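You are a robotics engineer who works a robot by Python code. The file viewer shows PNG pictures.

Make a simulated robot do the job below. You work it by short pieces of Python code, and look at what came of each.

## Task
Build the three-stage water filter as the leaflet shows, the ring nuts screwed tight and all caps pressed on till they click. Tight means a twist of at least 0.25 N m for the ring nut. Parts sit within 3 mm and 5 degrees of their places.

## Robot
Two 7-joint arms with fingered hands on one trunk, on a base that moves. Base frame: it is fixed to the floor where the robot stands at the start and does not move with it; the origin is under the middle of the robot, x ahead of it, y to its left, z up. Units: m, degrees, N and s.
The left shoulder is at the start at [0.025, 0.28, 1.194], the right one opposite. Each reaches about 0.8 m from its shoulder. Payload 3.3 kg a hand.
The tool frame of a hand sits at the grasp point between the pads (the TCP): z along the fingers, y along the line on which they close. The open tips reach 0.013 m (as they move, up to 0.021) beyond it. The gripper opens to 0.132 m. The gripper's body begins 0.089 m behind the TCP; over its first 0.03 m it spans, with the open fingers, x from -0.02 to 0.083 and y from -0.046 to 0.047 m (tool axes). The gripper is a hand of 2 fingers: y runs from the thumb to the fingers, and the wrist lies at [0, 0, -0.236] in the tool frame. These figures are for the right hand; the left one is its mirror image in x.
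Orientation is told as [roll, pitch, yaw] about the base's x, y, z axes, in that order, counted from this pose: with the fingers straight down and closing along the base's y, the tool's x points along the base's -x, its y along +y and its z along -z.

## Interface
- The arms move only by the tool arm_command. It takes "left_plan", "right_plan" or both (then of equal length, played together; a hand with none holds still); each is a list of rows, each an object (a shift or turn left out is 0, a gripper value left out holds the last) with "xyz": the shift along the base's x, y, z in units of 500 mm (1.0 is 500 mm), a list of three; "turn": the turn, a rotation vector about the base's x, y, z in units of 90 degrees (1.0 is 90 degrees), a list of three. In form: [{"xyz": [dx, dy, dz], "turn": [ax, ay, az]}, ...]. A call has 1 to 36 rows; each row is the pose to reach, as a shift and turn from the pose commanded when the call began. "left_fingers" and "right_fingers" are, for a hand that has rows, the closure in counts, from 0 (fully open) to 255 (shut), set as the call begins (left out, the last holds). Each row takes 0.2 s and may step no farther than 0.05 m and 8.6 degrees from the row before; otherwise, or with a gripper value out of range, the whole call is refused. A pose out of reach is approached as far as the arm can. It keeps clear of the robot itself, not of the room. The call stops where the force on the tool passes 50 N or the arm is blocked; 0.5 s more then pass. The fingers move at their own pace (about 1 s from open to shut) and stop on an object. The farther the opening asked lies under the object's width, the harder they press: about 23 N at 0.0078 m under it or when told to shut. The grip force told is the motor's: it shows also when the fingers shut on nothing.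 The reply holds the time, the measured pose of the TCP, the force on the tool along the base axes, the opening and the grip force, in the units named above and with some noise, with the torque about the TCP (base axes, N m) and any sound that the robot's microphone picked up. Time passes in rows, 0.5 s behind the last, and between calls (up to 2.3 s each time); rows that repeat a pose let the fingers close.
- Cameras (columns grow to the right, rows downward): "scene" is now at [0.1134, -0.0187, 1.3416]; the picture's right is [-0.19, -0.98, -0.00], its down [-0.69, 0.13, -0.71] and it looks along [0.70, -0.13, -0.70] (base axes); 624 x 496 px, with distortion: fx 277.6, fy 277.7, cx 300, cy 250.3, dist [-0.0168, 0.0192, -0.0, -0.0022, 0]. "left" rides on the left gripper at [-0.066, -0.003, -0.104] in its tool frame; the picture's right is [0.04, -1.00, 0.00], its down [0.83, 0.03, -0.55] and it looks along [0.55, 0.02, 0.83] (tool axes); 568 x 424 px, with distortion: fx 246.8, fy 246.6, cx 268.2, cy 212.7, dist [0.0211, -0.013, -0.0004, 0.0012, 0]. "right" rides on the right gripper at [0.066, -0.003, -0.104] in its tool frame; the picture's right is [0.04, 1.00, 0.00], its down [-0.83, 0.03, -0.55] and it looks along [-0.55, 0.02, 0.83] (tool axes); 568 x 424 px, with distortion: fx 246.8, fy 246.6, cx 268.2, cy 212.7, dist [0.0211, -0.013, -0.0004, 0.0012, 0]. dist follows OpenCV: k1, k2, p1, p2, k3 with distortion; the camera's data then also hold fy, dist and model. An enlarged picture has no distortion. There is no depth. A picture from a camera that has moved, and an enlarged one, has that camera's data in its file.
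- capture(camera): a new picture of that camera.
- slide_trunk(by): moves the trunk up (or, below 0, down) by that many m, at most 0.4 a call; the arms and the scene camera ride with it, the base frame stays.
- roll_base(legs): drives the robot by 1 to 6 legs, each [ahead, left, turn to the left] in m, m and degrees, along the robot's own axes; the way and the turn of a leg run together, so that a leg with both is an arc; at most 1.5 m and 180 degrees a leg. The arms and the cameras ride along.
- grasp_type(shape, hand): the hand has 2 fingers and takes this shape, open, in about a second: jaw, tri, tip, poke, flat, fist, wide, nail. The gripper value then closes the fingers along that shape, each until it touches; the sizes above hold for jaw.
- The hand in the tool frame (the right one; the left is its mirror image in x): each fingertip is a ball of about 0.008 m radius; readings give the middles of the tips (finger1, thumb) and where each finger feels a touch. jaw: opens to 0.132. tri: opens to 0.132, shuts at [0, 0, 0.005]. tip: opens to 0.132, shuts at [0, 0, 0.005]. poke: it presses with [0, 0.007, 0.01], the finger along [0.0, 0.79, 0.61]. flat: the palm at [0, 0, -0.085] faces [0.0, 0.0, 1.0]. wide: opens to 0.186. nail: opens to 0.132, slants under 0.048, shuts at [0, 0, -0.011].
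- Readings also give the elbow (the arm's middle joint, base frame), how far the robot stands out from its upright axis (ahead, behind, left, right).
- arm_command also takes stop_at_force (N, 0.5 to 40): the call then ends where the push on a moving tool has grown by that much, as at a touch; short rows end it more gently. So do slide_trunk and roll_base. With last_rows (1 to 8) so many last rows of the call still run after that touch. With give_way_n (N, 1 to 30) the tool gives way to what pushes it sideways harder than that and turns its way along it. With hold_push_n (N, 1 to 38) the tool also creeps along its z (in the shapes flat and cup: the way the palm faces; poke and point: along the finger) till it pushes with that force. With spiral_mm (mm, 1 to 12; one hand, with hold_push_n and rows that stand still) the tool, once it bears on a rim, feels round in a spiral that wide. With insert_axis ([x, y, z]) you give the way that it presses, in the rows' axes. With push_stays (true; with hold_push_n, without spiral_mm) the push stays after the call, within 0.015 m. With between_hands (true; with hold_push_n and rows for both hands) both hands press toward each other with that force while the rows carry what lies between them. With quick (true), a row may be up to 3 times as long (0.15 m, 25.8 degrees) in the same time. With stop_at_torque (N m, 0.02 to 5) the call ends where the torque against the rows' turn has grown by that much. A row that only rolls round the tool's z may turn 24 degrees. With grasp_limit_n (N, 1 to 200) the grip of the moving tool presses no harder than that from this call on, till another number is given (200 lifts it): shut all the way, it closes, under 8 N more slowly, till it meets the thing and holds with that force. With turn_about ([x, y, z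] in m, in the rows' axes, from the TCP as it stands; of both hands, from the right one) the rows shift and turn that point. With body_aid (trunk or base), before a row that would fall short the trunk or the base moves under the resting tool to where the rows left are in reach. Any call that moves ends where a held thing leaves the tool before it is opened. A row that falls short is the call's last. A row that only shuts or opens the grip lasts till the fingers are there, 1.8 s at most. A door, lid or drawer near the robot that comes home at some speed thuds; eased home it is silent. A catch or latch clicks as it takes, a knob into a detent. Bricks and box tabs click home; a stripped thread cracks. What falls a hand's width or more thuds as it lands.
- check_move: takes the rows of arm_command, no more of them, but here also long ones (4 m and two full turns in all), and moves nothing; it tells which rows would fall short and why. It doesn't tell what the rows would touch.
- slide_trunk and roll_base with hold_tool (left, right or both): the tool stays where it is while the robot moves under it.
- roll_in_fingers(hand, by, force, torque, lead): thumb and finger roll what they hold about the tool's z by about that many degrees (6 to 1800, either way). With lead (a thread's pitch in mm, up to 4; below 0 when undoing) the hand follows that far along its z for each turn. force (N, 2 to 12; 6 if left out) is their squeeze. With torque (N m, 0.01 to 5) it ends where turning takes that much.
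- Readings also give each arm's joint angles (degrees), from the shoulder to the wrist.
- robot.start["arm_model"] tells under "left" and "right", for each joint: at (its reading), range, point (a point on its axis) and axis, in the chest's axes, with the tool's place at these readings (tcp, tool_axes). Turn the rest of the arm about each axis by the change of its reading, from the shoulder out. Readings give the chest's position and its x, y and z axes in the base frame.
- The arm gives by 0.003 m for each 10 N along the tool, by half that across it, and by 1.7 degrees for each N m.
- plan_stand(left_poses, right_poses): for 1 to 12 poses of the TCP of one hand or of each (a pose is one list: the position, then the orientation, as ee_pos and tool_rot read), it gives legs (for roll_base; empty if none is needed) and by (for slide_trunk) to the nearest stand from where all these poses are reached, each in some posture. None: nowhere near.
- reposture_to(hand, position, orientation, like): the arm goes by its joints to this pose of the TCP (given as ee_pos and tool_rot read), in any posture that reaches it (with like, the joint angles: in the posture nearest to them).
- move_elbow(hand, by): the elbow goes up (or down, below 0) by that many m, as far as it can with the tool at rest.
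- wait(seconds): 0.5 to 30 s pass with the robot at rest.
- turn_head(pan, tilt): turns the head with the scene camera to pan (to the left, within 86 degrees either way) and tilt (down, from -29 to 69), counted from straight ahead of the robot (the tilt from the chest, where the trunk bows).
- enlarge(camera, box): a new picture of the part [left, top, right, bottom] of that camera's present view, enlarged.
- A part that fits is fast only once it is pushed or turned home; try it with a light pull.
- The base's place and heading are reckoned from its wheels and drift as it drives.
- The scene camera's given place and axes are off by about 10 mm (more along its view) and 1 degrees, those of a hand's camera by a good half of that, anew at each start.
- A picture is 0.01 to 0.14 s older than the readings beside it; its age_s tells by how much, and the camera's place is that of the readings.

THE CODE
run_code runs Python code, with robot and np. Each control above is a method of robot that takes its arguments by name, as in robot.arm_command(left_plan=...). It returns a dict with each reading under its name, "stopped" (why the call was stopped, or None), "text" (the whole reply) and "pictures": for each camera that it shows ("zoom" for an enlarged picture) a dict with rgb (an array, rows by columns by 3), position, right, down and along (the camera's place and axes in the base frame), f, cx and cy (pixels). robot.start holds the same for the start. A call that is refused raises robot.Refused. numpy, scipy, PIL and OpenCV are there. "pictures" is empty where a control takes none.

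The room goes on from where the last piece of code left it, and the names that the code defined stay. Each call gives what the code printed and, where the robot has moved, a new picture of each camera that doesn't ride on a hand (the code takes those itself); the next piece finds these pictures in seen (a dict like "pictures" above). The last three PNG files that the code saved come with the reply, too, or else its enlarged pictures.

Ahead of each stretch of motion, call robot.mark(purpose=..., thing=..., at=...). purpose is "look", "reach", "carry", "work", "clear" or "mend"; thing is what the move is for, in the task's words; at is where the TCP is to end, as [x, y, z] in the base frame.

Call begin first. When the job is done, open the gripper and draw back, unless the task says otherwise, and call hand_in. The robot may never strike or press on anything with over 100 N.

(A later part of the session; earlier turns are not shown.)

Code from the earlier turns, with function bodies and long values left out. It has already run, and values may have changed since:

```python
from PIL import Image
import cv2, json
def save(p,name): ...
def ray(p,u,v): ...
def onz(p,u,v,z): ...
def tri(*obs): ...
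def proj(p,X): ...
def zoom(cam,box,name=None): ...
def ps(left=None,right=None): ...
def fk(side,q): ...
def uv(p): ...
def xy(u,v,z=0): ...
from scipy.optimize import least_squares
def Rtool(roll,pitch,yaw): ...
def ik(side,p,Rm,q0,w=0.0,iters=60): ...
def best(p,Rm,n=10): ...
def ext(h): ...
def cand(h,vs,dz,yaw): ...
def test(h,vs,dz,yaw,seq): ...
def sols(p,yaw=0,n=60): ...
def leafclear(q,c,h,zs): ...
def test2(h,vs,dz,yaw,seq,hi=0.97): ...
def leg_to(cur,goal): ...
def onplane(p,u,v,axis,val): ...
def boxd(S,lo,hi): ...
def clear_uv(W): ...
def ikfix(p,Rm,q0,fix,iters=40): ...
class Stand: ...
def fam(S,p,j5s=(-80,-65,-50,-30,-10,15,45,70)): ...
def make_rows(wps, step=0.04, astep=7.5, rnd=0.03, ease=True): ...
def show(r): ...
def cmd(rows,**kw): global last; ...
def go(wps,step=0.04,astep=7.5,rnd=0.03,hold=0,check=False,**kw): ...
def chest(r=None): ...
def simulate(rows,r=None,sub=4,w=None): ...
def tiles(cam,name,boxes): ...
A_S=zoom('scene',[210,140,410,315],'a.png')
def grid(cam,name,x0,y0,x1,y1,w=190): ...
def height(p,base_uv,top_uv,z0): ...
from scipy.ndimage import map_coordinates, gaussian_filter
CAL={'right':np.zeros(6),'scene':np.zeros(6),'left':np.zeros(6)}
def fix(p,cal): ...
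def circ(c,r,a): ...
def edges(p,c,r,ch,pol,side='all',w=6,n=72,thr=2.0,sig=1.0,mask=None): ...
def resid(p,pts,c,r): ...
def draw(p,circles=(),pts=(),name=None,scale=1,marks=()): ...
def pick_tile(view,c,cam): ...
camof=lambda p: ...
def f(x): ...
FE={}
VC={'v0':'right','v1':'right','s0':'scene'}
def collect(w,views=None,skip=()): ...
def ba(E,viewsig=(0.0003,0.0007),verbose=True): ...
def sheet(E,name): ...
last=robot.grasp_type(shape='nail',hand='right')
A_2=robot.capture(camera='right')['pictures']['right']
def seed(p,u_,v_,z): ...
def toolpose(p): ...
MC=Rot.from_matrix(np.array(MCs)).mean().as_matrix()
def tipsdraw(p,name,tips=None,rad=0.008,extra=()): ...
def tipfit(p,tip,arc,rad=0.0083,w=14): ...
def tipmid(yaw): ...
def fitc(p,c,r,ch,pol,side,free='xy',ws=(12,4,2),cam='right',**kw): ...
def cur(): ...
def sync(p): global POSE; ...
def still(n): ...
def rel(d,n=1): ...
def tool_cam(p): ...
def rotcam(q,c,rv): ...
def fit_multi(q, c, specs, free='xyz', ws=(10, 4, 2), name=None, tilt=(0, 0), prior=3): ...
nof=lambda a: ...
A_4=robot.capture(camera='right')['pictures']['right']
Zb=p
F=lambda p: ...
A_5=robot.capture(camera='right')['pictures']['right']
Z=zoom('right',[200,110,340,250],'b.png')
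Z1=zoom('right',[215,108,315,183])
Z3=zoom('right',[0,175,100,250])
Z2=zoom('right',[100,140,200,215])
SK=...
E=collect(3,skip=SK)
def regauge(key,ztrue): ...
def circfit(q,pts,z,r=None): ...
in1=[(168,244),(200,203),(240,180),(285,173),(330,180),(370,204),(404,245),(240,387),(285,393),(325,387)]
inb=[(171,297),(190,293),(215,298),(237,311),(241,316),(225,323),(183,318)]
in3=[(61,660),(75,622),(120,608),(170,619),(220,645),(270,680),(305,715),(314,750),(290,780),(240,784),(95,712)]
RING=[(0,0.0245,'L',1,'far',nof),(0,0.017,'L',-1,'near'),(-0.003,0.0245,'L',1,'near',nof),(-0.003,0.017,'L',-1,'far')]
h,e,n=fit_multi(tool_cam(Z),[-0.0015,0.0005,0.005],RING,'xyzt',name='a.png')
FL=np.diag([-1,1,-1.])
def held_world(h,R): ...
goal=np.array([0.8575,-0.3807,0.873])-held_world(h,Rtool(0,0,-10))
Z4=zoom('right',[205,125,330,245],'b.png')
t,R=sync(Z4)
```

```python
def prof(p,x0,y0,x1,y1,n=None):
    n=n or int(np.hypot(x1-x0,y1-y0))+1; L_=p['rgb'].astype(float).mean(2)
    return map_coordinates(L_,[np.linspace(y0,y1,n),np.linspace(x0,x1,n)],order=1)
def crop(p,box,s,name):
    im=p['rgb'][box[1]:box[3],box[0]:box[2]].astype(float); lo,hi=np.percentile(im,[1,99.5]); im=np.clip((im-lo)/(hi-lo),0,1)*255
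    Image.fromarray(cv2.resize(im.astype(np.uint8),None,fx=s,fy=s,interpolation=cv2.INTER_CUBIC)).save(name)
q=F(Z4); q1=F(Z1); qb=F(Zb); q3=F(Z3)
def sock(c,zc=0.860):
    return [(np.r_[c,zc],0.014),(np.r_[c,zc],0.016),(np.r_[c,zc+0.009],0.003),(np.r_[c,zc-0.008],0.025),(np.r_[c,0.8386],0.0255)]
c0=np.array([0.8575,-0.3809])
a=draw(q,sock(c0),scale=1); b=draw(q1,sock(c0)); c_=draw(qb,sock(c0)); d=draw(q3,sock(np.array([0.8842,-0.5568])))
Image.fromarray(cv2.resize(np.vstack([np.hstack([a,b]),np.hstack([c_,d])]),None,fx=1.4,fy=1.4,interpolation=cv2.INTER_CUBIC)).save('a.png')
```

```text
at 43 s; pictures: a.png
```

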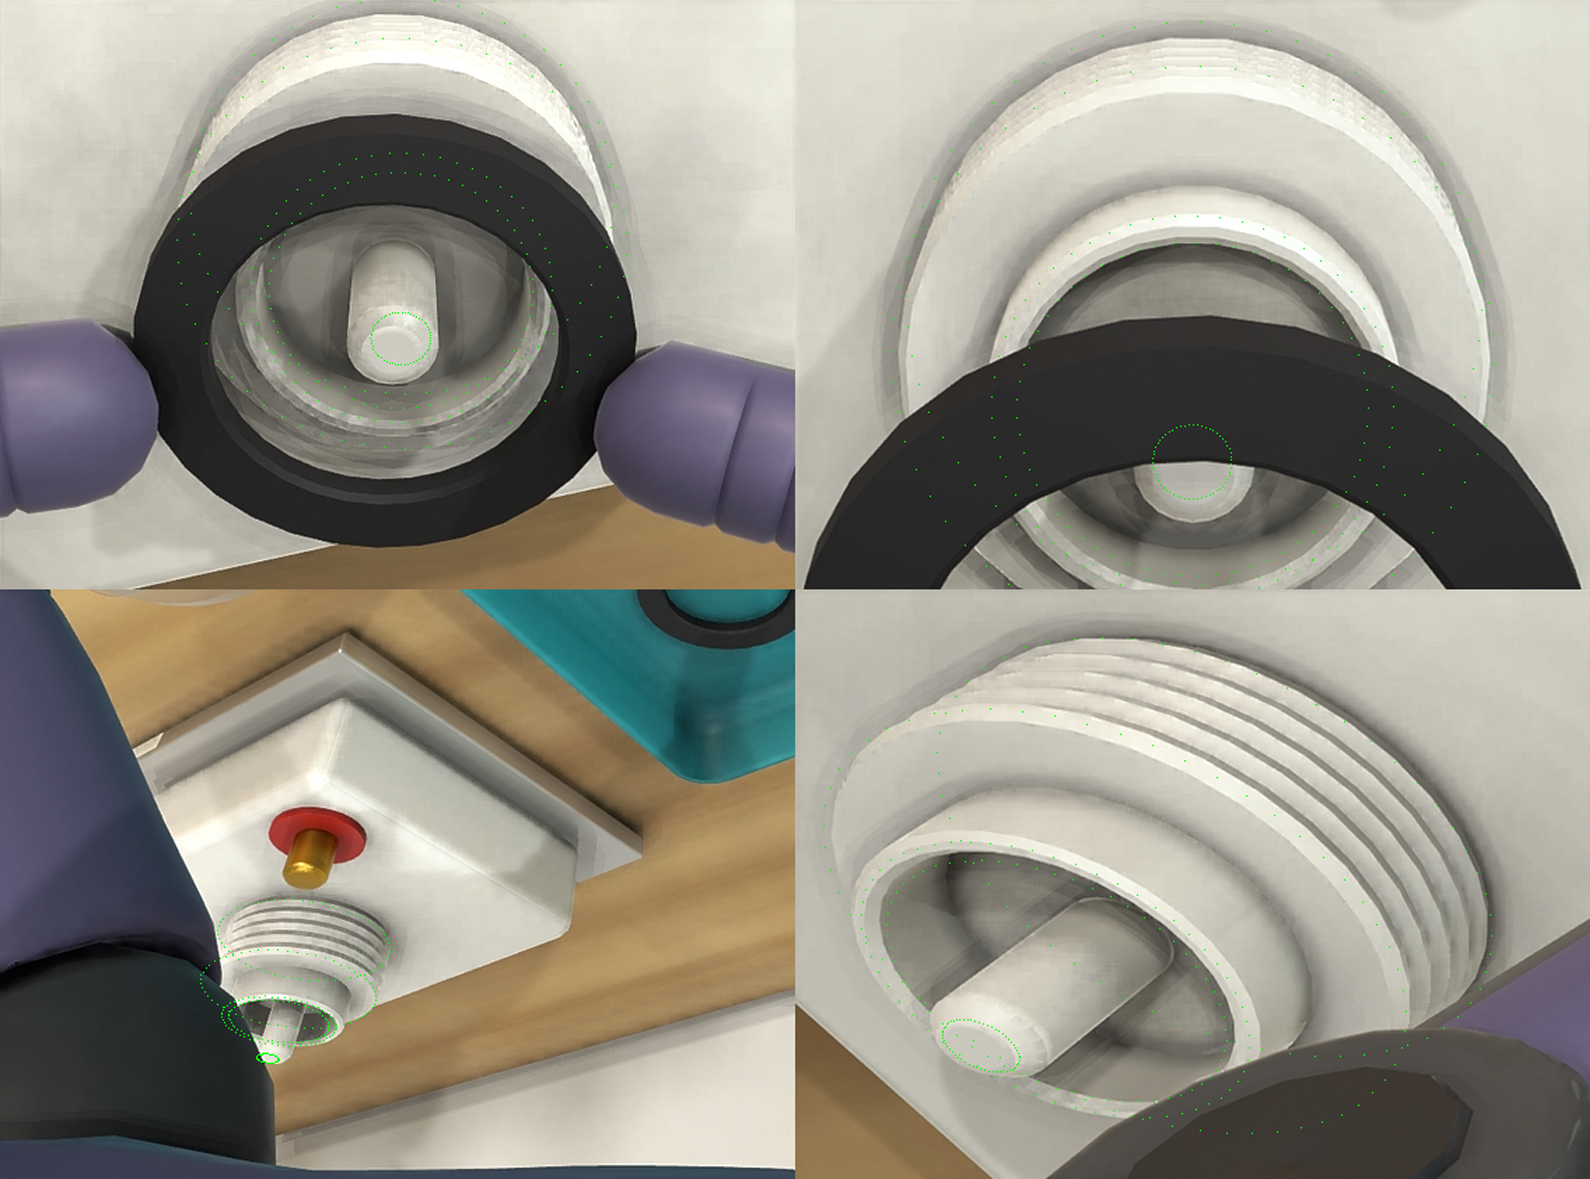

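```python
x,e,n=fit_multi(q,[0.8583,-0.3813,0.860],[(0,0.016,'L',-1,'far',lambda a:np.abs(np.sin(a+0.17))<0.97),(0,0.0142,'L',1,'far',lambda a:np.abs(np.sin(a+0.17))<0.97)],'xy',ws=(5,3,2),name='a.png'); print(x,e,n)
for th_ in (0.003,0.0035):
    RING=[(0,0.0245,'L',1,'far',nof),(0,0.017,'L',-1,'near'),(-th_,0.0245,'L',1,'near',nof),(-th_,0.017,'L',-1,'far')]
    for fr in ('xyz','xyzt'):
        h,e,n=fit_multi(tool_cam(Z4),[-0.0015,0.0005,0.005],RING,fr); print(th_,fr,h,e,n,t+held_world(h,R))
```

```text
[ 0.8585 -0.3814  0.86    0.      0.    ] 0.5447985920821563 32
0.003 xyz [-0.0019  0.0009  0.0037  0.      0.    ] 0.6425358667389899 55 [ 0.8583 -0.3825  0.8728]
0.003 xyzt [-0.0024  0.0009  0.0059 -0.0148 -0.0665] 0.6724379314290405 61 [ 0.8578 -0.3824  0.875 ]
0.0035 xyz [-0.0018  0.0009  0.0033  0.      0.    ] 0.6623918859833303 48 [ 0.8585 -0.3825  0.8724]
0.0035 xyzt [-0.002   0.0009  0.0035 -0.0248  0.0222] 0.7616262941895677 60 [ 0.8583 -0.3825  0.8726]
at 43 s; pictures: a.png
```

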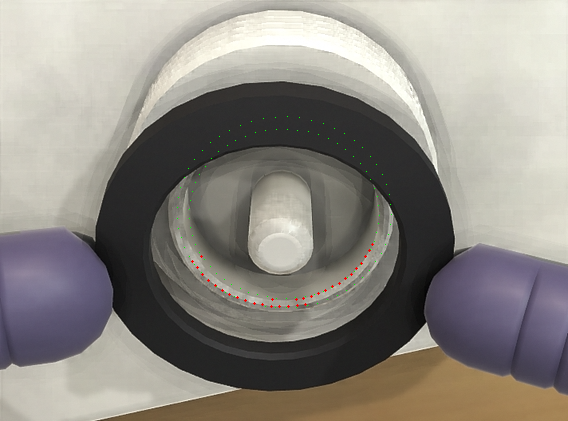

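```python
S1c=np.array([0.8585,-0.3814])
d=np.array([0.0002,0.0011,0])
rows=[{'xyz':((d+[0,0,z])/0.5).tolist()} for z in (-0.004,-0.008,-0.011,-0.014,-0.0165,-0.0185,-0.020)]
r=cmd(rows,stop_at_force=2.5)
Z5=zoom('right',[205,125,330,245],'a.png'); t,R=sync(Z5); print(t)
```

```text
t 44.8 pos [ 0.8597 -0.3816  0.8574] rot [-0.2, -0.2, -9.9] F [1.6, -2.0, -0.4] T [0.02, 0.0, -0.01] gap 0.0398 gf 5.4
   q [79.8, 101.7, -126.7, 88.2, -43.1, 3.1, 87.6] elbow uv [ 0.333 -0.626  1.312] stopped stopped in row 5 (right hand): the force on the tool changed by as much as was asked; the commanded pose now lies on the row's line, as far along as the tool got
   > right_touch: [[0.0028, 0.0247, -0.0023], [0.0023, -0.023, -0.004]]
   > right joints allow a turn about the tool's z of: [90.0, -260.0]
   > stopped in row 5 (right hand): the force on the tool changed by as much as was asked; the commanded pose now lies on the row's line, as far along as the tool got
[ 0.8589 -0.3817  0.858 ]
at 45 s; pictures: scene, a.png
```

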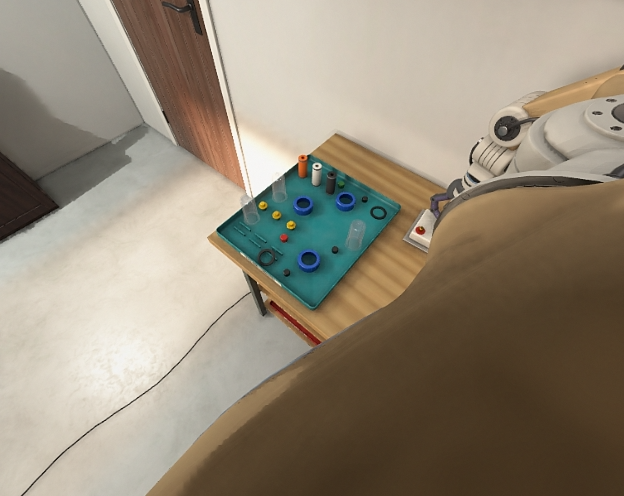

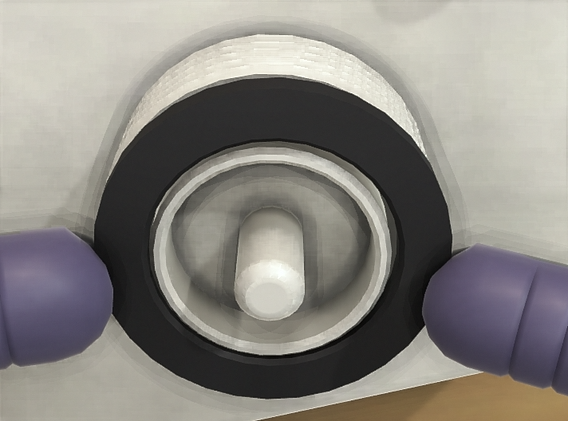

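```python
q=F(Z5)
x,e,n=fit_multi(q,[0.8585,-0.3814,0.860],[(0,0.0142,'L',1,'near')],'xy',ws=(8,3,2)); print('collar near',x,e,n)
for rr in (0.0138,0.014,0.0142,0.0144):
    x,e,n=fit_multi(q,[0.8585,-0.3814,0.860],[(0,rr,'L',1,'all')],'xyz',ws=(8,3,2),name='a.png'); print('collar all',rr,x,e,n)
RING=[(0,0.0245,'L',1,'far',nof),(0,0.017,'L',-1,'near'),(-0.003,0.0245,'L',1,'near',nof),(-0.003,0.017,'L',-1,'far')]
h2,e,n=fit_multi(tool_cam(Z5),[-0.002,0.0005,0.004],RING,'xyzt',name='b.png',tilt=(0,-0.07)); print(h2,e,n,t+held_world(h2,R))
crop(Z5,(130,120,420,400),3,'c.png')
```

```text
collar near [ 0.8572 -0.3812  0.86    0.      0.    ] 0.6069405507582178 32
collar all 0.0138 [ 0.8544 -0.3807  0.8655  0.      0.    ] 0.1340427476057484 70
collar all 0.014 [ 0.8553 -0.3809  0.8641  0.      0.    ] 0.13696567550562777 70
collar all 0.0142 [ 0.8561 -0.381   0.8626  0.      0.    ] 0.12601165611062715 70
collar all 0.0144 [ 0.8569 -0.3811  0.8612  0.      0.    ] 0.13464366587550333 70
[-0.0023  0.0005  0.0035 -0.0082 -0.0214] 0.4771986759507183 84 [ 0.8567 -0.3808  0.8615]
at 45 s; pictures: a.png, b.png, c.png
```

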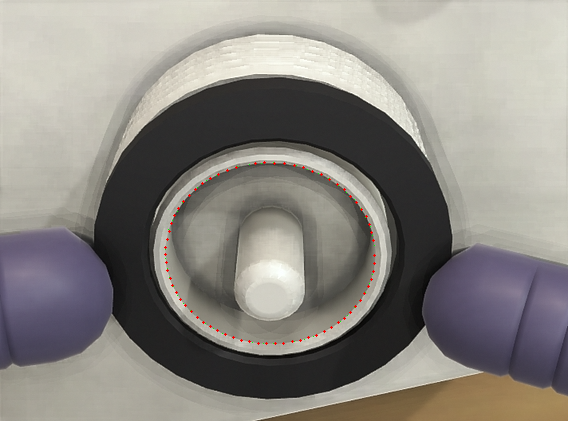

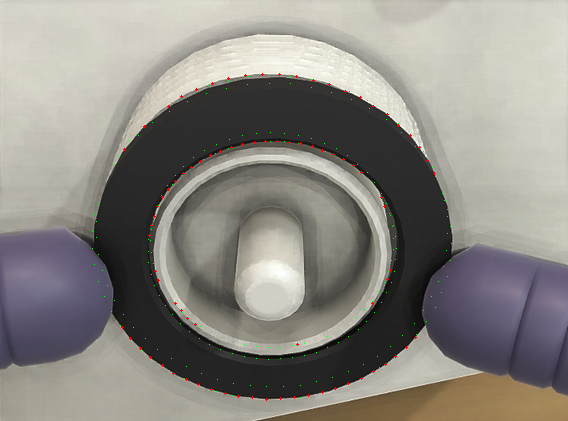

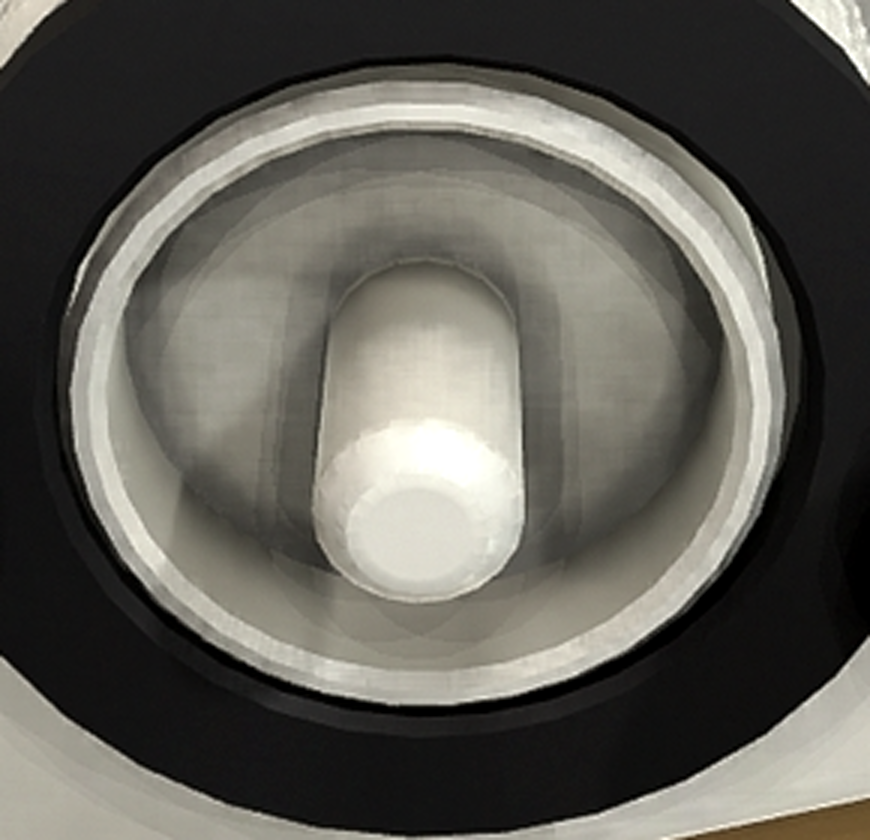

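```python
d=np.array([0.0004,-0.0006,0])
rows=[{'xyz':((d+[0,0,z])/0.5).tolist()} for z in (-0.001,-0.003,-0.005,-0.007,-0.0085,-0.010)]
r=cmd(rows,stop_at_force=3)
Z5=zoom('right',[205,125,330,245],'a.png'); t,R=sync(Z5); print(t)
```

```text
t 46.2 pos [ 0.8601 -0.3815  0.8555] rot [-0.1, -0.1, -9.9] F [-0.7, -1.2, -0.6] T [0.02, -0.01, 0.0] gap 0.0391 gf 5.0
   q [78.2, 100.2, -127.9, 87.1, -40.3, 4.1, 88.6] elbow uv [ 0.335 -0.616  1.31 ] stopped stopped in row 4 (right hand): the force on the tool changed by as much as was asked; the commanded pose now lies on the row's line, as far along as the tool got
   > right_touch: [[0.0034, 0.0258, -0.002], [0.0018, -0.0242, -0.0043]]
   > right joints allow a turn about the tool's z of: [110.0, -260.0]
   > stopped in row 4 (right hand): the force on the tool changed by as much as was asked; the commanded pose now lies on the row's line, as far along as the tool got
[ 0.8595 -0.3817  0.8552]
at 46 s; pictures: scene, a.png
```

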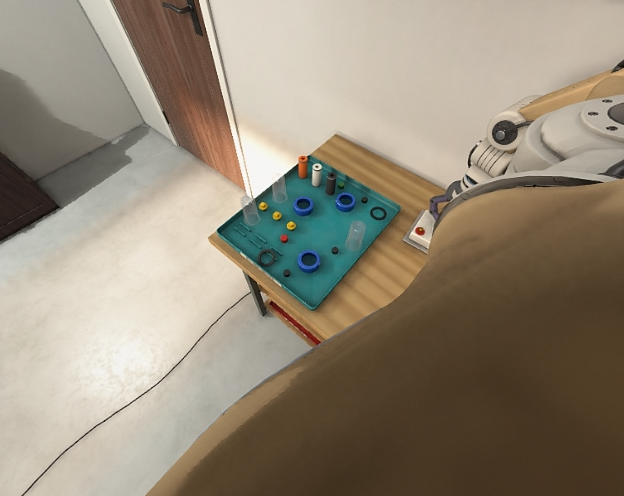

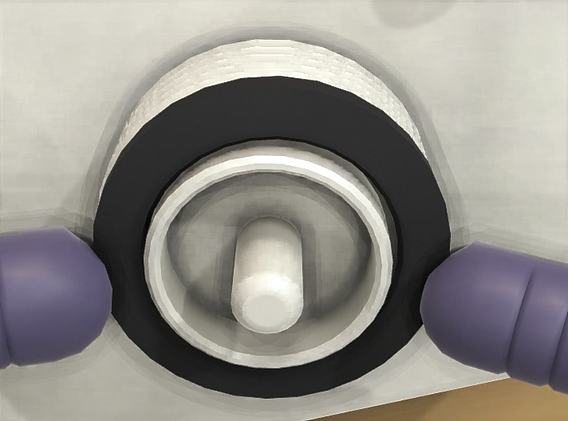

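```python
robot.mark(purpose='clear',thing='sealing ring on the first socket',at=[0.855,-0.375,0.905])
rows=still(1)+make_rows([([0.8595,-0.3817,0.885],None),([0.855,-0.372,0.905],None)],step=0.03)
r=cmd(rows,right_fingers=150)
A_7=robot.capture(camera='right')['pictures']['right']; save(A_7,'a.png'); t,R=sync(A_7)
grid('right','v7',0,0,568,424); VC['v7']='right'
c=proj(F(A_7),[0.857,-0.381,0.858])[0]; Z=zoom('right',[c[0]-60,c[1]-45,c[0]+60,c[1]+45],'b.png'); print(last['right_fingertips'])
```

```text
t 48.1 pos [ 0.8547 -0.3715  0.9048] rot [-0.2, -0.1, -9.9] F [-0.3, 0.0, 0.1] T [0.02, -0.02, -0.01] gap 0.0539 gf 0.0
   q [78.5, 106.4, -112.9, 93.5, -55.6, 1.1, 87.2] elbow uv [ 0.332 -0.64   1.325] stopped None
   > right joints allow a turn about the tool's z of: [90.0, -260.0]
[[0.0002, 0.0356, -0.0063], [0.0002, -0.0359, -0.007]]
at 48 s; pictures: scene, a.png, b.png
```

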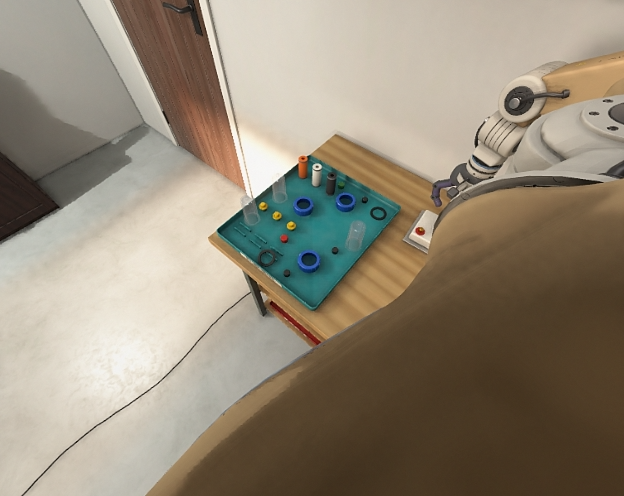

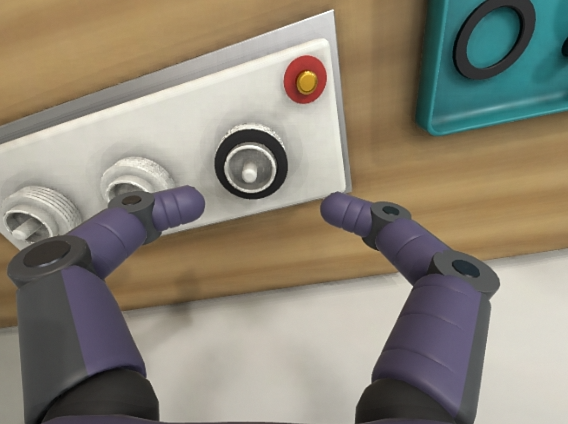

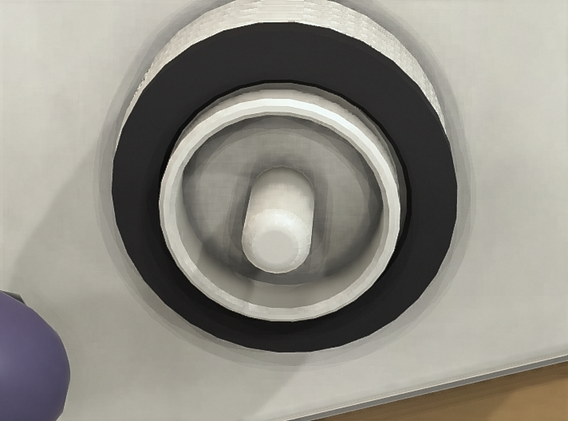

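```python
q=F(Z)
RINGS=[(0,0.0245,'L',1,'far'),(-0.003,0.0245,'L',1,'near')]
print(fit_multi(q,[0.857,-0.381,0.859],RINGS,'xyz',ws=(14,4,2)))
for rr in (0.014,0.0142,0.0145): print(rr,fit_multi(q,[0.857,-0.381,0.862],[(0,rr,'L',1,'all')],'xyz',ws=(14,4,2)))
for rr in (0.016,0.0165): print(rr,fit_multi(q,[0.857,-0.381,0.862],[(0,rr,'L',-1,'far')],'xyz',ws=(14,4,2)))
def ortho(p,c,half,z,res=0.0005,name=None,cam=None):
    q=fix(p,CAL[cam or camof(p)]); n=int(2*half/res); g=(np.arange(n)-n/2)*res
    Y,X=np.meshgrid(c[1]-g,c[0]-g); P_=np.stack([X.ravel(),Y.ravel(),np.full(X.size,z)],1); x=proj(q,P_).astype(np.float32)
    im=cv2.remap(p['rgb'],x[:,0].reshape(n,n),x[:,1].reshape(n,n),cv2.INTER_CUBIC)
    if name: Image.fromarray(im).save(name)
    return im
Zs=zoom('scene',[345,175,415,240])
im=ortho(Zs,[0.8082,-0.2115],0.1,0.818,res=0.00033)
for rr in (0.0355,0.044,0.055): cv2.circle(im,(303,303),int(rr/0.00033),(255,255,0),1)
Image.fromarray(im).save('a.png'); save(Zs,'b.png')
print('corner',tri((F(A_2),261,327),(F(A_4),355,116),(F(A_5),436,126)))
```

```text
(array([ 0.857 , -0.3809,  0.8556,  0.    ,  0.    ]), 0.25736585535345025, 64)
0.014 (array([ 0.8548, -0.3807,  0.8647,  0.    ,  0.    ]), 0.11875305875705688, 70)
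0.0142 (array([ 0.8557, -0.381 ,  0.8626,  0.    ,  0.    ]), 0.11762623277341575, 70)
0.0145 (array([ 0.857 , -0.3814,  0.8595,  0.    ,  0.    ]), 0.11768301172642145, 70)
0.016 (array([ 0.8538, -0.3804,  0.8668,  0.    ,  0.    ]), 0.1453332264115331, 32)
0.0165 (array([ 0.8557, -0.381 ,  0.8624,  0.    ,  0.    ]), 0.14562789622411332, 32)
corner (array([ 0.8641, -0.2502,  0.8164]), [0.002, 0.0027, 0.0023])
at 48 s; pictures: a.png, b.png
```

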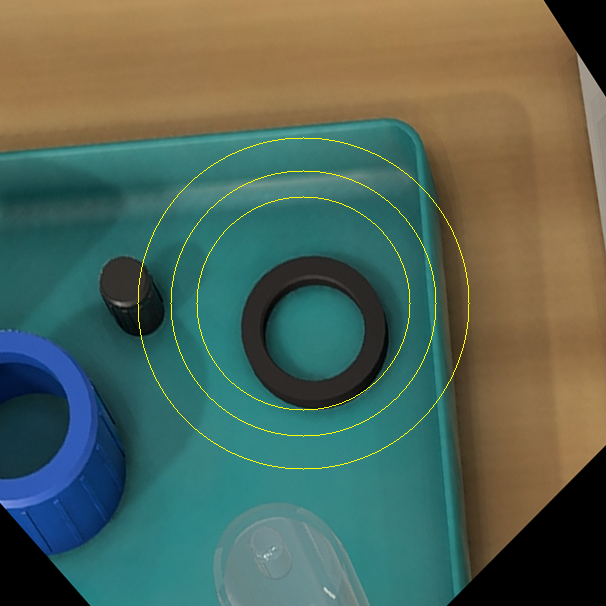

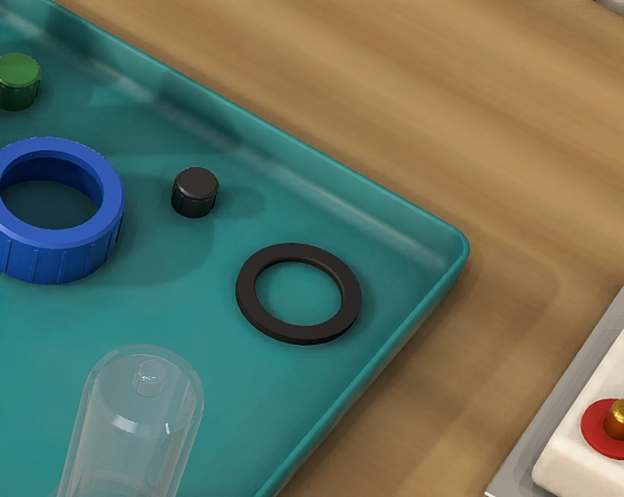

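```python
def sim(wps,every=1,**kw):
    rows=make_rows(wps,**kw); o=simulate(rows)
    for i,a in enumerate(o):
        if i%every==0 or i==len(o)-1: print(i,a[0].round(0),round(a[1],4),a[2].round(3),a[3].round(3))
    print(len(rows),'min clear',np.min([a[2] for a in o],0).round(3),robot.check_move(right_plan=rows)['text'].split('\n')[0]); return o
g1=FE['g1o']['c']; print(g1)
wp=[([0.835,-0.29,0.915],20),([g1[0],g1[1],0.895],62),([g1[0],g1[1],0.825],75)]
o=sim(wp)
```

```text
[ 0.8082 -0.2115  0.8073]
0 [  78.  105. -112.   93.  -57.    1.   84.] 0.0 [0.04  0.177 0.173] [ 0.334 -0.635  1.324]
1 [  78.  102. -110.   93.  -58.    1.   80.] 0.0 [0.041 0.188 0.178] [ 0.337 -0.622  1.322]
2 [  78.   99. -108.   92.  -60.    1.   75.] 0.0 [0.042 0.199 0.185] [ 0.34  -0.608  1.32 ]
3 [  79.   97. -107.   91.  -61.    1.   69.] 0.0 [0.044 0.21  0.192] [ 0.342 -0.594  1.317]
4 [  79.   94. -106.   90.  -62.    1.   64.] 0.0 [0.046 0.219 0.192] [ 0.343 -0.58   1.315]
5 [  79.   91. -106.   88.  -62.    1.   58.] 0.0 [0.048 0.223 0.191] [ 0.344 -0.566  1.312]
6 [  79.   89. -106.   87.  -62.    1.   52.] 0.0 [0.05  0.227 0.19 ] [ 0.344 -0.553  1.309]
7 [  78.   86. -106.   85.  -62.    2.   46.] 0.0 [0.052 0.23  0.188] [ 0.343 -0.54   1.306]
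8 [  78.   83. -107.   83.  -62.    2.   40.] 0.0 [0.054 0.231 0.187] [ 0.342 -0.527  1.303]
9 [  78.   80. -108.   80.  -60.    3.   33.] 0.0 [0.057 0.231 0.185] [ 0.34  -0.513  1.299]
10 [  76.   77. -109.   77.  -57.    4.   27.] 0.0 [0.062 0.231 0.182] [ 0.336 -0.498  1.292]
11 [  70.   73. -112.   72.  -49.    6.   21.] 0.0 [0.073 0.231 0.175] [ 0.33  -0.482  1.276]
12 [  68.   70. -113.   69.  -46.    8.   19.] 0.0 [0.078 0.231 0.171] [ 0.326 -0.474  1.268]
13 min clear [0.04  0.177 0.171] every row is in reach
at 48 s; pictures: scene
```

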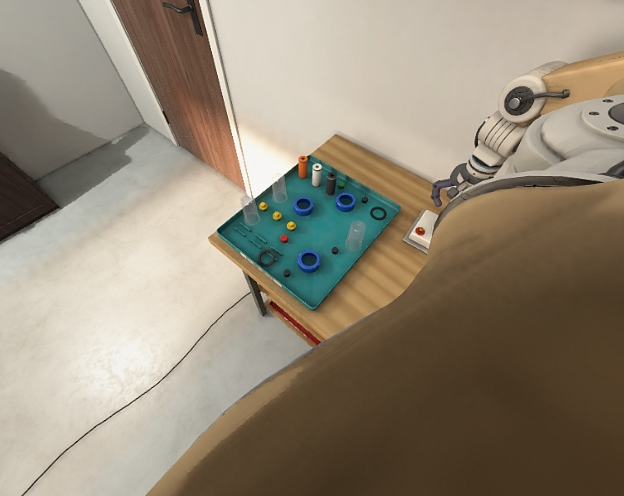

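```python
robot.mark(purpose='reach',thing='corner sealing ring',at=[g1[0],g1[1],0.804])
r=go(wp,right_fingers=160); print(r['right_fingertips'])
def look(c,half,name=None,cam='right'):
    p0=robot.capture(camera=cam)['pictures'][cam]; q=fix(p0,CAL[cam]); x=proj(q,c)[0]; d=np.linalg.norm(np.array(c)-q['position'])
    H,W=p0['rgb'].shape[:2]; h=max(half*q['f']/d,H/12); w=h*W/H
    x=np.clip(x,[w,h],[W-w,H-h]); p=zoom(cam,[x[0]-w,x[1]-h,x[0]+w,x[1]+h],name)
    if cam=='right': sync(p)
    return p
Z=look(g1,0.035); t,R=cur()
grid('right','v8',0,0,568,424); VC['v8']='right'
RINGF=[(0,0.0245,'G',1,'far'),(0,0.017,'G',-1,'near')]
x,e,n=fit_multi(F(Z),g1,RINGF,'xy',ws=(20,5,2),name='a.png'); print(x,e,n,R.T@(x[:3]-t))
save(robot.capture(camera='right')['pictures']['right'],'b.png')
```

```text
t 51.8 pos [ 0.8083 -0.2126  0.8282] rot [0.1, 0.2, 75.1] F [0.6, 0.4, 0.5] T [-0.01, 0.0, 0.0] gap 0.0499 gf 0.0
   q [68.2, 71.1, -112.8, 69.8, -46.2, 7.0, 18.5] elbow uv [ 0.327 -0.476  1.27 ] stopped None
   > right joints allow a turn about the tool's z of: [160.0, -200.0]
[[-0.0003, 0.0332, -0.0097], [0.0, -0.0328, -0.0109]]
[ 0.8086 -0.2115  0.8073  0.      0.    ] 0.7660729799442072 52 [-0.0013  0.0003  0.0207]
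at 52 s; pictures: scene, a.png, b.png
```

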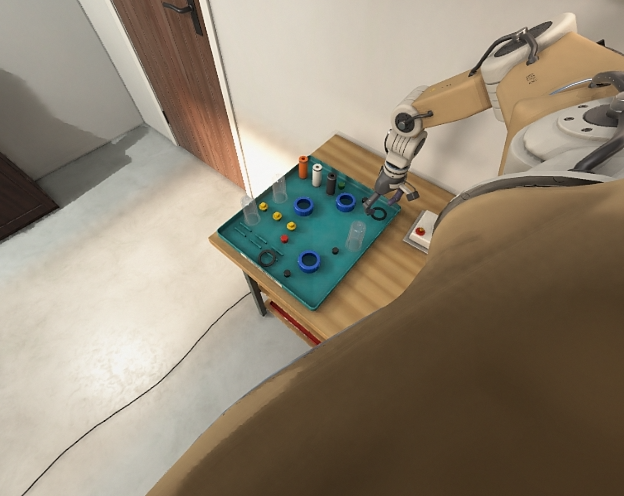

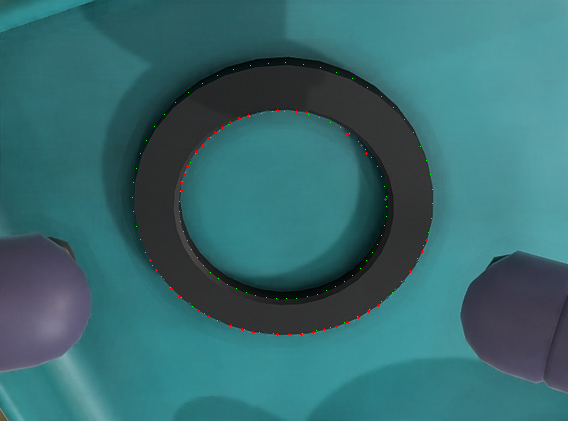

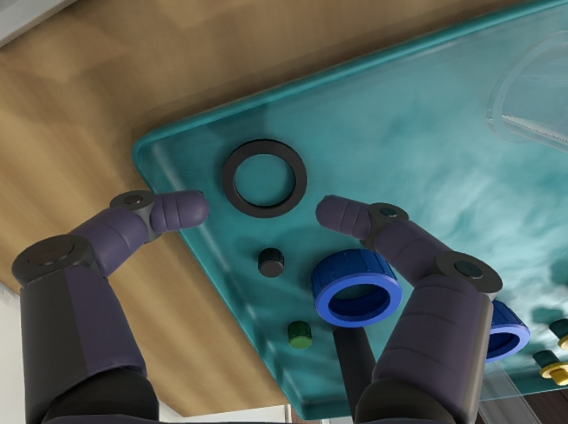

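```python
def ring_down(c,yaw,zc=0.8033):
    tips=np.array(last['right_fingertips']); mid=Rtool(0,0,yaw)@np.array([0,tips[:,1].mean(),0])
    rows=make_rows([([c[0]-mid[0],c[1]-mid[1],zc+0.010],yaw),([c[0]-mid[0],c[1]-mid[1],zc+0.001],yaw)],step=0.012,rnd=0.003)
    return cmd(rows+[rows[-1]]*3,hold_push_n=3.5)
r=ring_down(x[:3],75)
Z=look(x[:3],0.035); t,R=cur()
x,e,n=fit_multi(F(Z),x[:3],RINGF,'xy',ws=(20,5,2),name='a.png'); print(x,e,n,R.T@(x[:3]-t))
```

```text
t 53.3 pos [ 0.8093 -0.2112  0.8131] rot [-1.0, -0.2, 74.9] F [-2.1, -2.4, 8.7] T [-0.08, -0.44, -0.14] gap 0.0496 gf 0.2
   q [65.2, 68.7, -112.5, 67.0, -43.8, 6.7, 19.2] elbow uv [ 0.321 -0.471  1.259] stopped None
   > right_mean force: [-2.44, -2.17, 11.57]
   > right_touch: [-, [-0.0014, -0.0534, -0.0091]]
   > right joints allow a turn about the tool's z of: [170.0, -200.0]
[ 0.8089 -0.2111  0.8073  0.      0.    ] 0.3475820644836459 57 [0.001  0.0008 0.0053]
at 53 s; pictures: scene, a.png
```

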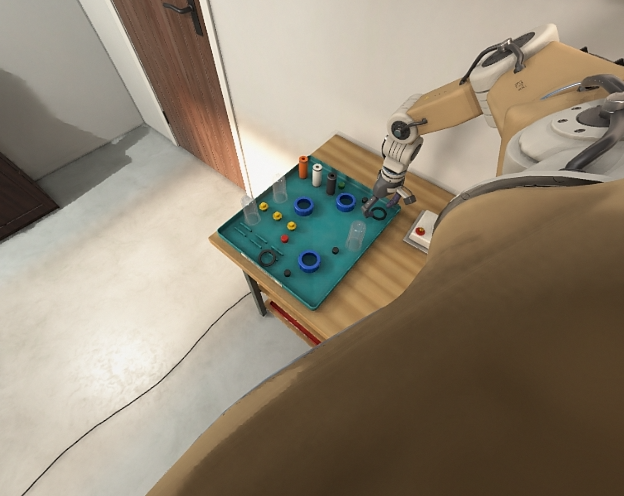

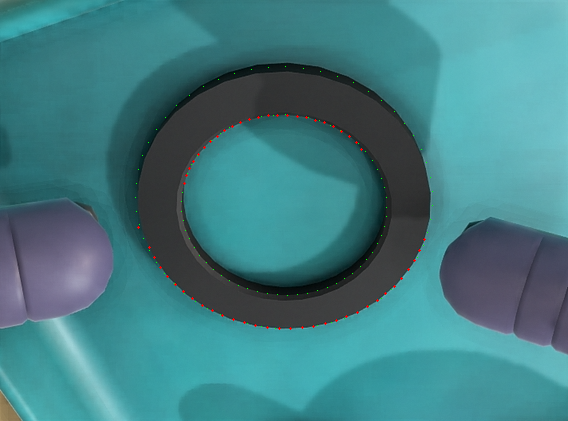

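```python
robot.mark(purpose='mend',thing='corner sealing ring',at=[0.742,-0.194,0.804])
c=x[:3].copy(); yt=Rtool(0,0,75)[:,1]; print(yt)
a=c+yt*0.036
r=go([([c[0],c[1],0.822],75),([a[0],a[1],0.822],75),([a[0],a[1],0.806],75)],step=0.015,rnd=0.006)
Z=look(c,0.05,'a.png')
```

```text
[-0.9659  0.2588  0.    ]
t 54.5 pos [ 0.7751 -0.2021  0.8057] rot [1.0, 0.1, 75.4] F [0.0, -0.1, -0.6] T [-0.01, 0.04, -0.03] gap 0.0497 gf 0.1
   q [64.0, 67.3, -110.7, 71.3, -43.7, 4.3, 22.6] elbow uv [ 0.322 -0.462  1.254] stopped None
   > right joints allow a turn about the tool's z of: [160.0, -200.0]
at 55 s; pictures: scene, a.png
```

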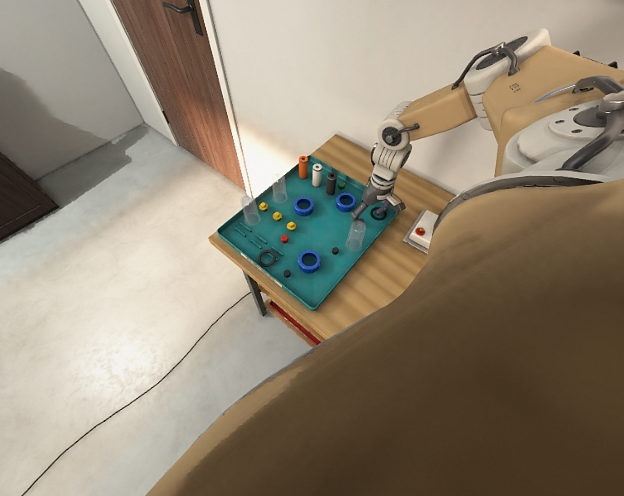

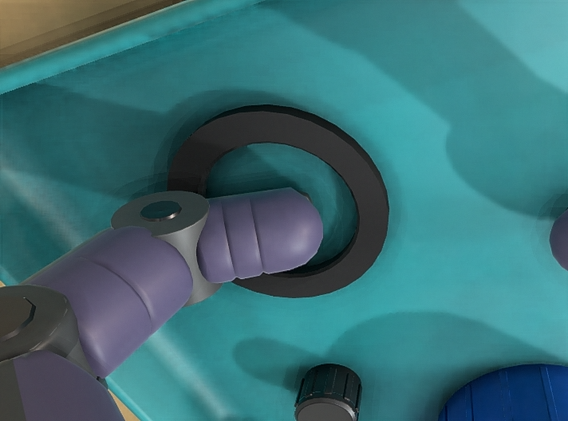

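```python
t,R=cur(); b=t+yt*0.033
rows=make_rows([([t[0],t[1],0.8035],75),([b[0],b[1],0.8035],75)],step=0.005,rnd=0.002)
r=cmd(rows,hold_push_n=2)
Z=look(c+yt*0.024,0.05,'a.png')
```

```text
t 56.6 pos [ 0.742  -0.1938  0.8017] rot [-0.1, -0.2, 75.1] F [0.6, 0.5, 2.8] T [-0.02, 0.05, 0.0] gap 0.0493 gf 0.0
   q [63.8, 65.3, -109.1, 76.5, -45.3, -1.6, 28.0] elbow uv [ 0.314 -0.456  1.25 ] stopped None
   > right_touch: [[0.0012, 0.0277, -0.0023], [0.0015, -0.0283, -0.0017]]
   > right joints allow a turn about the tool's z of: [150.0, -210.0]
at 57 s; pictures: scene, a.png
```

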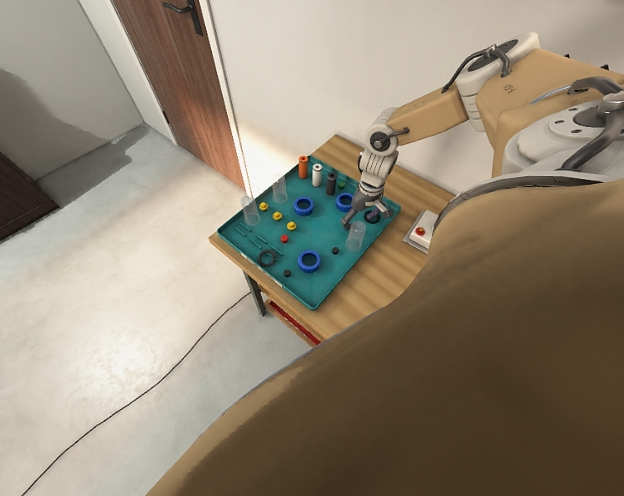

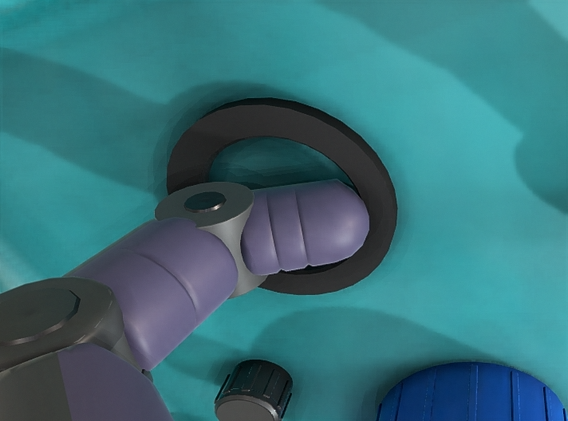

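```python
x,e,n=fit_multi(F(Z),c+yt*0.023,[(0,0.0245,'G',1,'far'),(-0.003,0.0245,'G',1,'near')],'xy',ws=(20,5,2),name='b.png'); print(x,e,n)
t,R=cur(); c=x[:3].copy()
robot.mark(purpose='reach',thing='corner sealing ring',at=[c[0],c[1],0.803])
rows=make_rows([([t[0]+0.002,t[1]-0.0005,0.816],75),([c[0],c[1],0.816],75),([c[0],c[1],0.8035],75)],step=0.012,rnd=0.004)
r=cmd(rows)
Z=look(c,0.035); t,R=cur()
x,e,n=fit_multi(F(Z),c,RINGF,'xy',ws=(20,5,2),name='a.png'); print(x,e,n,R.T@(x[:3]-t))
```

```text
[ 0.7857 -0.2051  0.8073  0.      0.    ] 0.5402826295483103 53
t 58.5 pos [ 0.7871 -0.2057  0.8035] rot [0.2, 0.3, 74.9] F [-0.4, 0.6, -0.6] T [-0.02, -0.01, 0.02] gap 0.0494 gf 0.1
   q [62.5, 66.9, -109.3, 68.5, -44.2, 5.0, 21.1] elbow uv [ 0.318 -0.465  1.252] stopped None
   > right joints allow a turn about the tool's z of: [160.0, -200.0]
[ 0.7841 -0.2059  0.8073  0.      0.    ] 0.3977668461931231 56 [ 0.0008  0.0009 -0.0056]
at 58 s; pictures: scene, b.png, a.png
```

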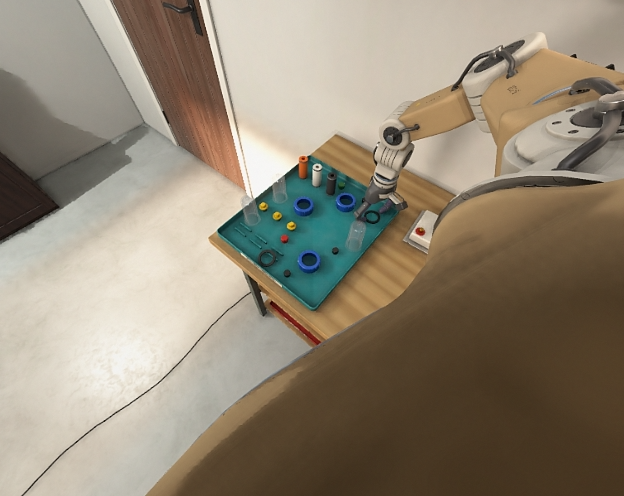

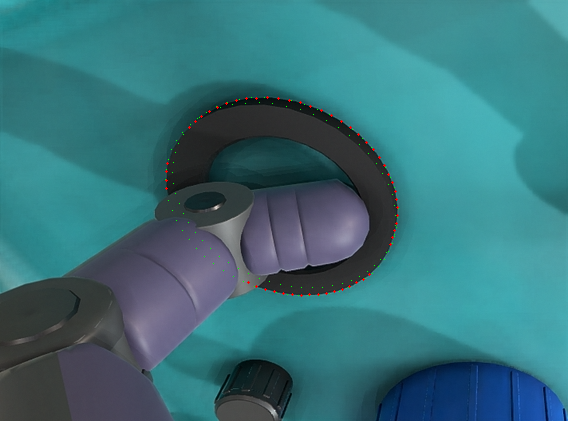

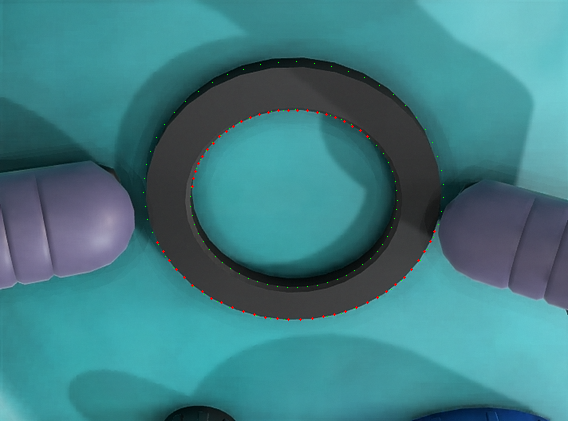

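```python
r=cmd(still(3),hold_push_n=3.5)
r=cmd(still(5),hold_push_n=3,right_fingers=255,grasp_limit_n=5)
if r['right_finger_gap']>0.036:
    robot.mark(purpose='carry',thing='corner sealing ring',at=[0.885,-0.558,0.856])
    r=cmd(rel([0,0,0.024],3)); print(r['right_fingertips'])
Z=zoom('right',[205,125,330,245]); t,R=sync(Z)
h,e,n=fit_multi(tool_cam(Z),[-0.001,0.0005,0.004],[(0,0.0245,'G',1,'far',nof),(0,0.017,'G',-1,'near'),(-0.003,0.0245,'G',1,'near',nof),(-0.003,0.017,'G',-1,'far')],'xyzt',ws=(15,5,3),name='a.png'); print(h,e,n)
```

```text
t 59.5 pos [ 0.7853 -0.2043  0.8031] rot [0.1, 0.2, 74.9] F [0.1, 0.2, 4.1] T [0.0, -0.01, 0.0] gap 0.0494 gf 0.0
   q [62.3, 66.7, -109.2, 68.2, -44.0, 5.0, 21.1] elbow uv [ 0.32  -0.461  1.25 ] stopped None
   > right_mean force: [0.12, 0.11, 2.54]
   > right_touch: [[-0.0015, 0.0291, -0.0026], [-0.0018, -0.0278, -0.002]]
   > right joints allow a turn about the tool's z of: [170.0, -200.0]
t 60.7 pos [ 0.7855 -0.2047  0.8028] rot [0.2, 0.3, 74.9] F [1.5, -0.2, 3.2] T [-0.04, -0.01, -0.03] gap 0.0417 gf 5.2
   q [62.2, 66.7, -109.2, 68.2, -44.0, 5.1, 21.1] elbow uv [ 0.32  -0.461  1.25 ] stopped None
   > right_mean force: [0.59, -0.04, 2.09]
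   > right_touch: [[0.0016, 0.0245, -0.0061], [-0.001, -0.0243, -0.0065]]
   > right joints allow a turn about the tool's z of: [170.0, -200.0]
t 61.8 pos [ 0.7856 -0.2058  0.8243] rot [0.1, 0.2, 74.9] F [0.2, 0.1, 0.1] T [-0.04, 0.0, -0.01] gap 0.0414 gf 5.5
   q [65.6, 70.0, -108.1, 73.0, -48.0, 3.3, 21.1] elbow uv [ 0.325 -0.473  1.266] stopped None
   > right_touch: [[0.0023, 0.0245, -0.0045], [-0.0018, -0.023, -0.004]]
   > right joints allow a turn about the tool's z of: [160.0, -200.0]
[[0.0011, 0.0291, -0.011], [0.0007, -0.0287, -0.0115]]
[ 0.0003  0.0007  0.0042  0.0017 -0.0155] 0.9093945522035273 116
at 62 s; pictures: scene, a.png
```

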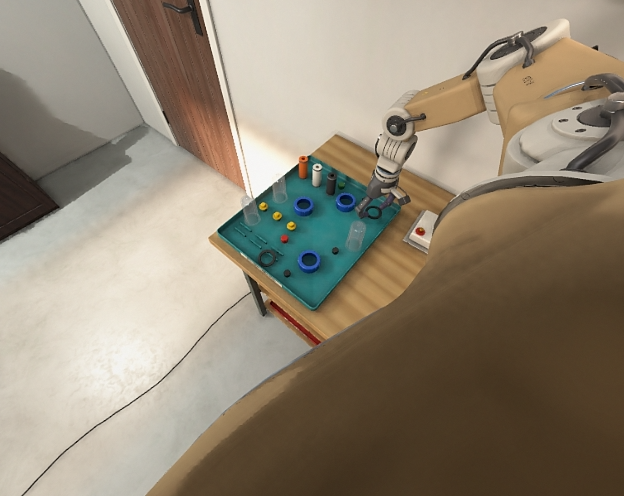

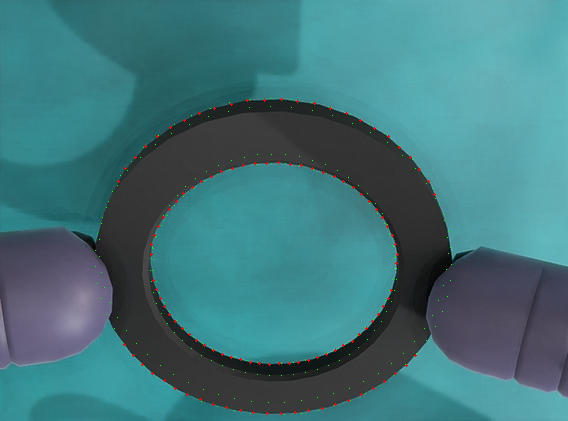

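```python
wp=[([0.787,-0.207,0.90],75),([0.85,-0.32,0.912],75),([0.878,-0.47,0.905],75),([0.883,-0.555,0.90],75),([0.883,-0.555,0.878],75)]
o=sim(wp,every=3)
if np.min([a[2] for a in o])>0.025 and max(a[1] for a in o)<0.002:
    r=go(wp,check=True)
    Z=look([0.883,-0.555,0.866],0.035,'a.png'); t,R=cur()
    grid('right','v9',0,0,568,424); VC['v9']='right'
    save(robot.capture(camera='right')['pictures']['right'],'b.png')
```

```text
0 [  69.   73. -107.   77.  -52.    2.   21.] 0.0 [0.071 0.231 0.176] [ 0.331 -0.482  1.278]
3 [  77.   90. -105.   90.  -62.    0.   15.] 0.0 [0.047 0.225 0.192] [ 0.344 -0.56   1.312]
6 [  74.  106. -109.   93.  -55.    3.    2.] 0.0 [0.033 0.167 0.176] [ 0.332 -0.64   1.332]
9 [  72.  119. -118.   92.  -45.    7.  -11.] 0.0 [0.015 0.115 0.173] [ 0.306 -0.7    1.35 ]
12 [  77.  124. -133.   85.  -36.   12.  -20.] 0.0 [0.026 0.114 0.169] [ 0.291 -0.724  1.339]
13 min clear [0.011 0.102 0.169] every row is in reach
at 62 s; pictures: scene
```

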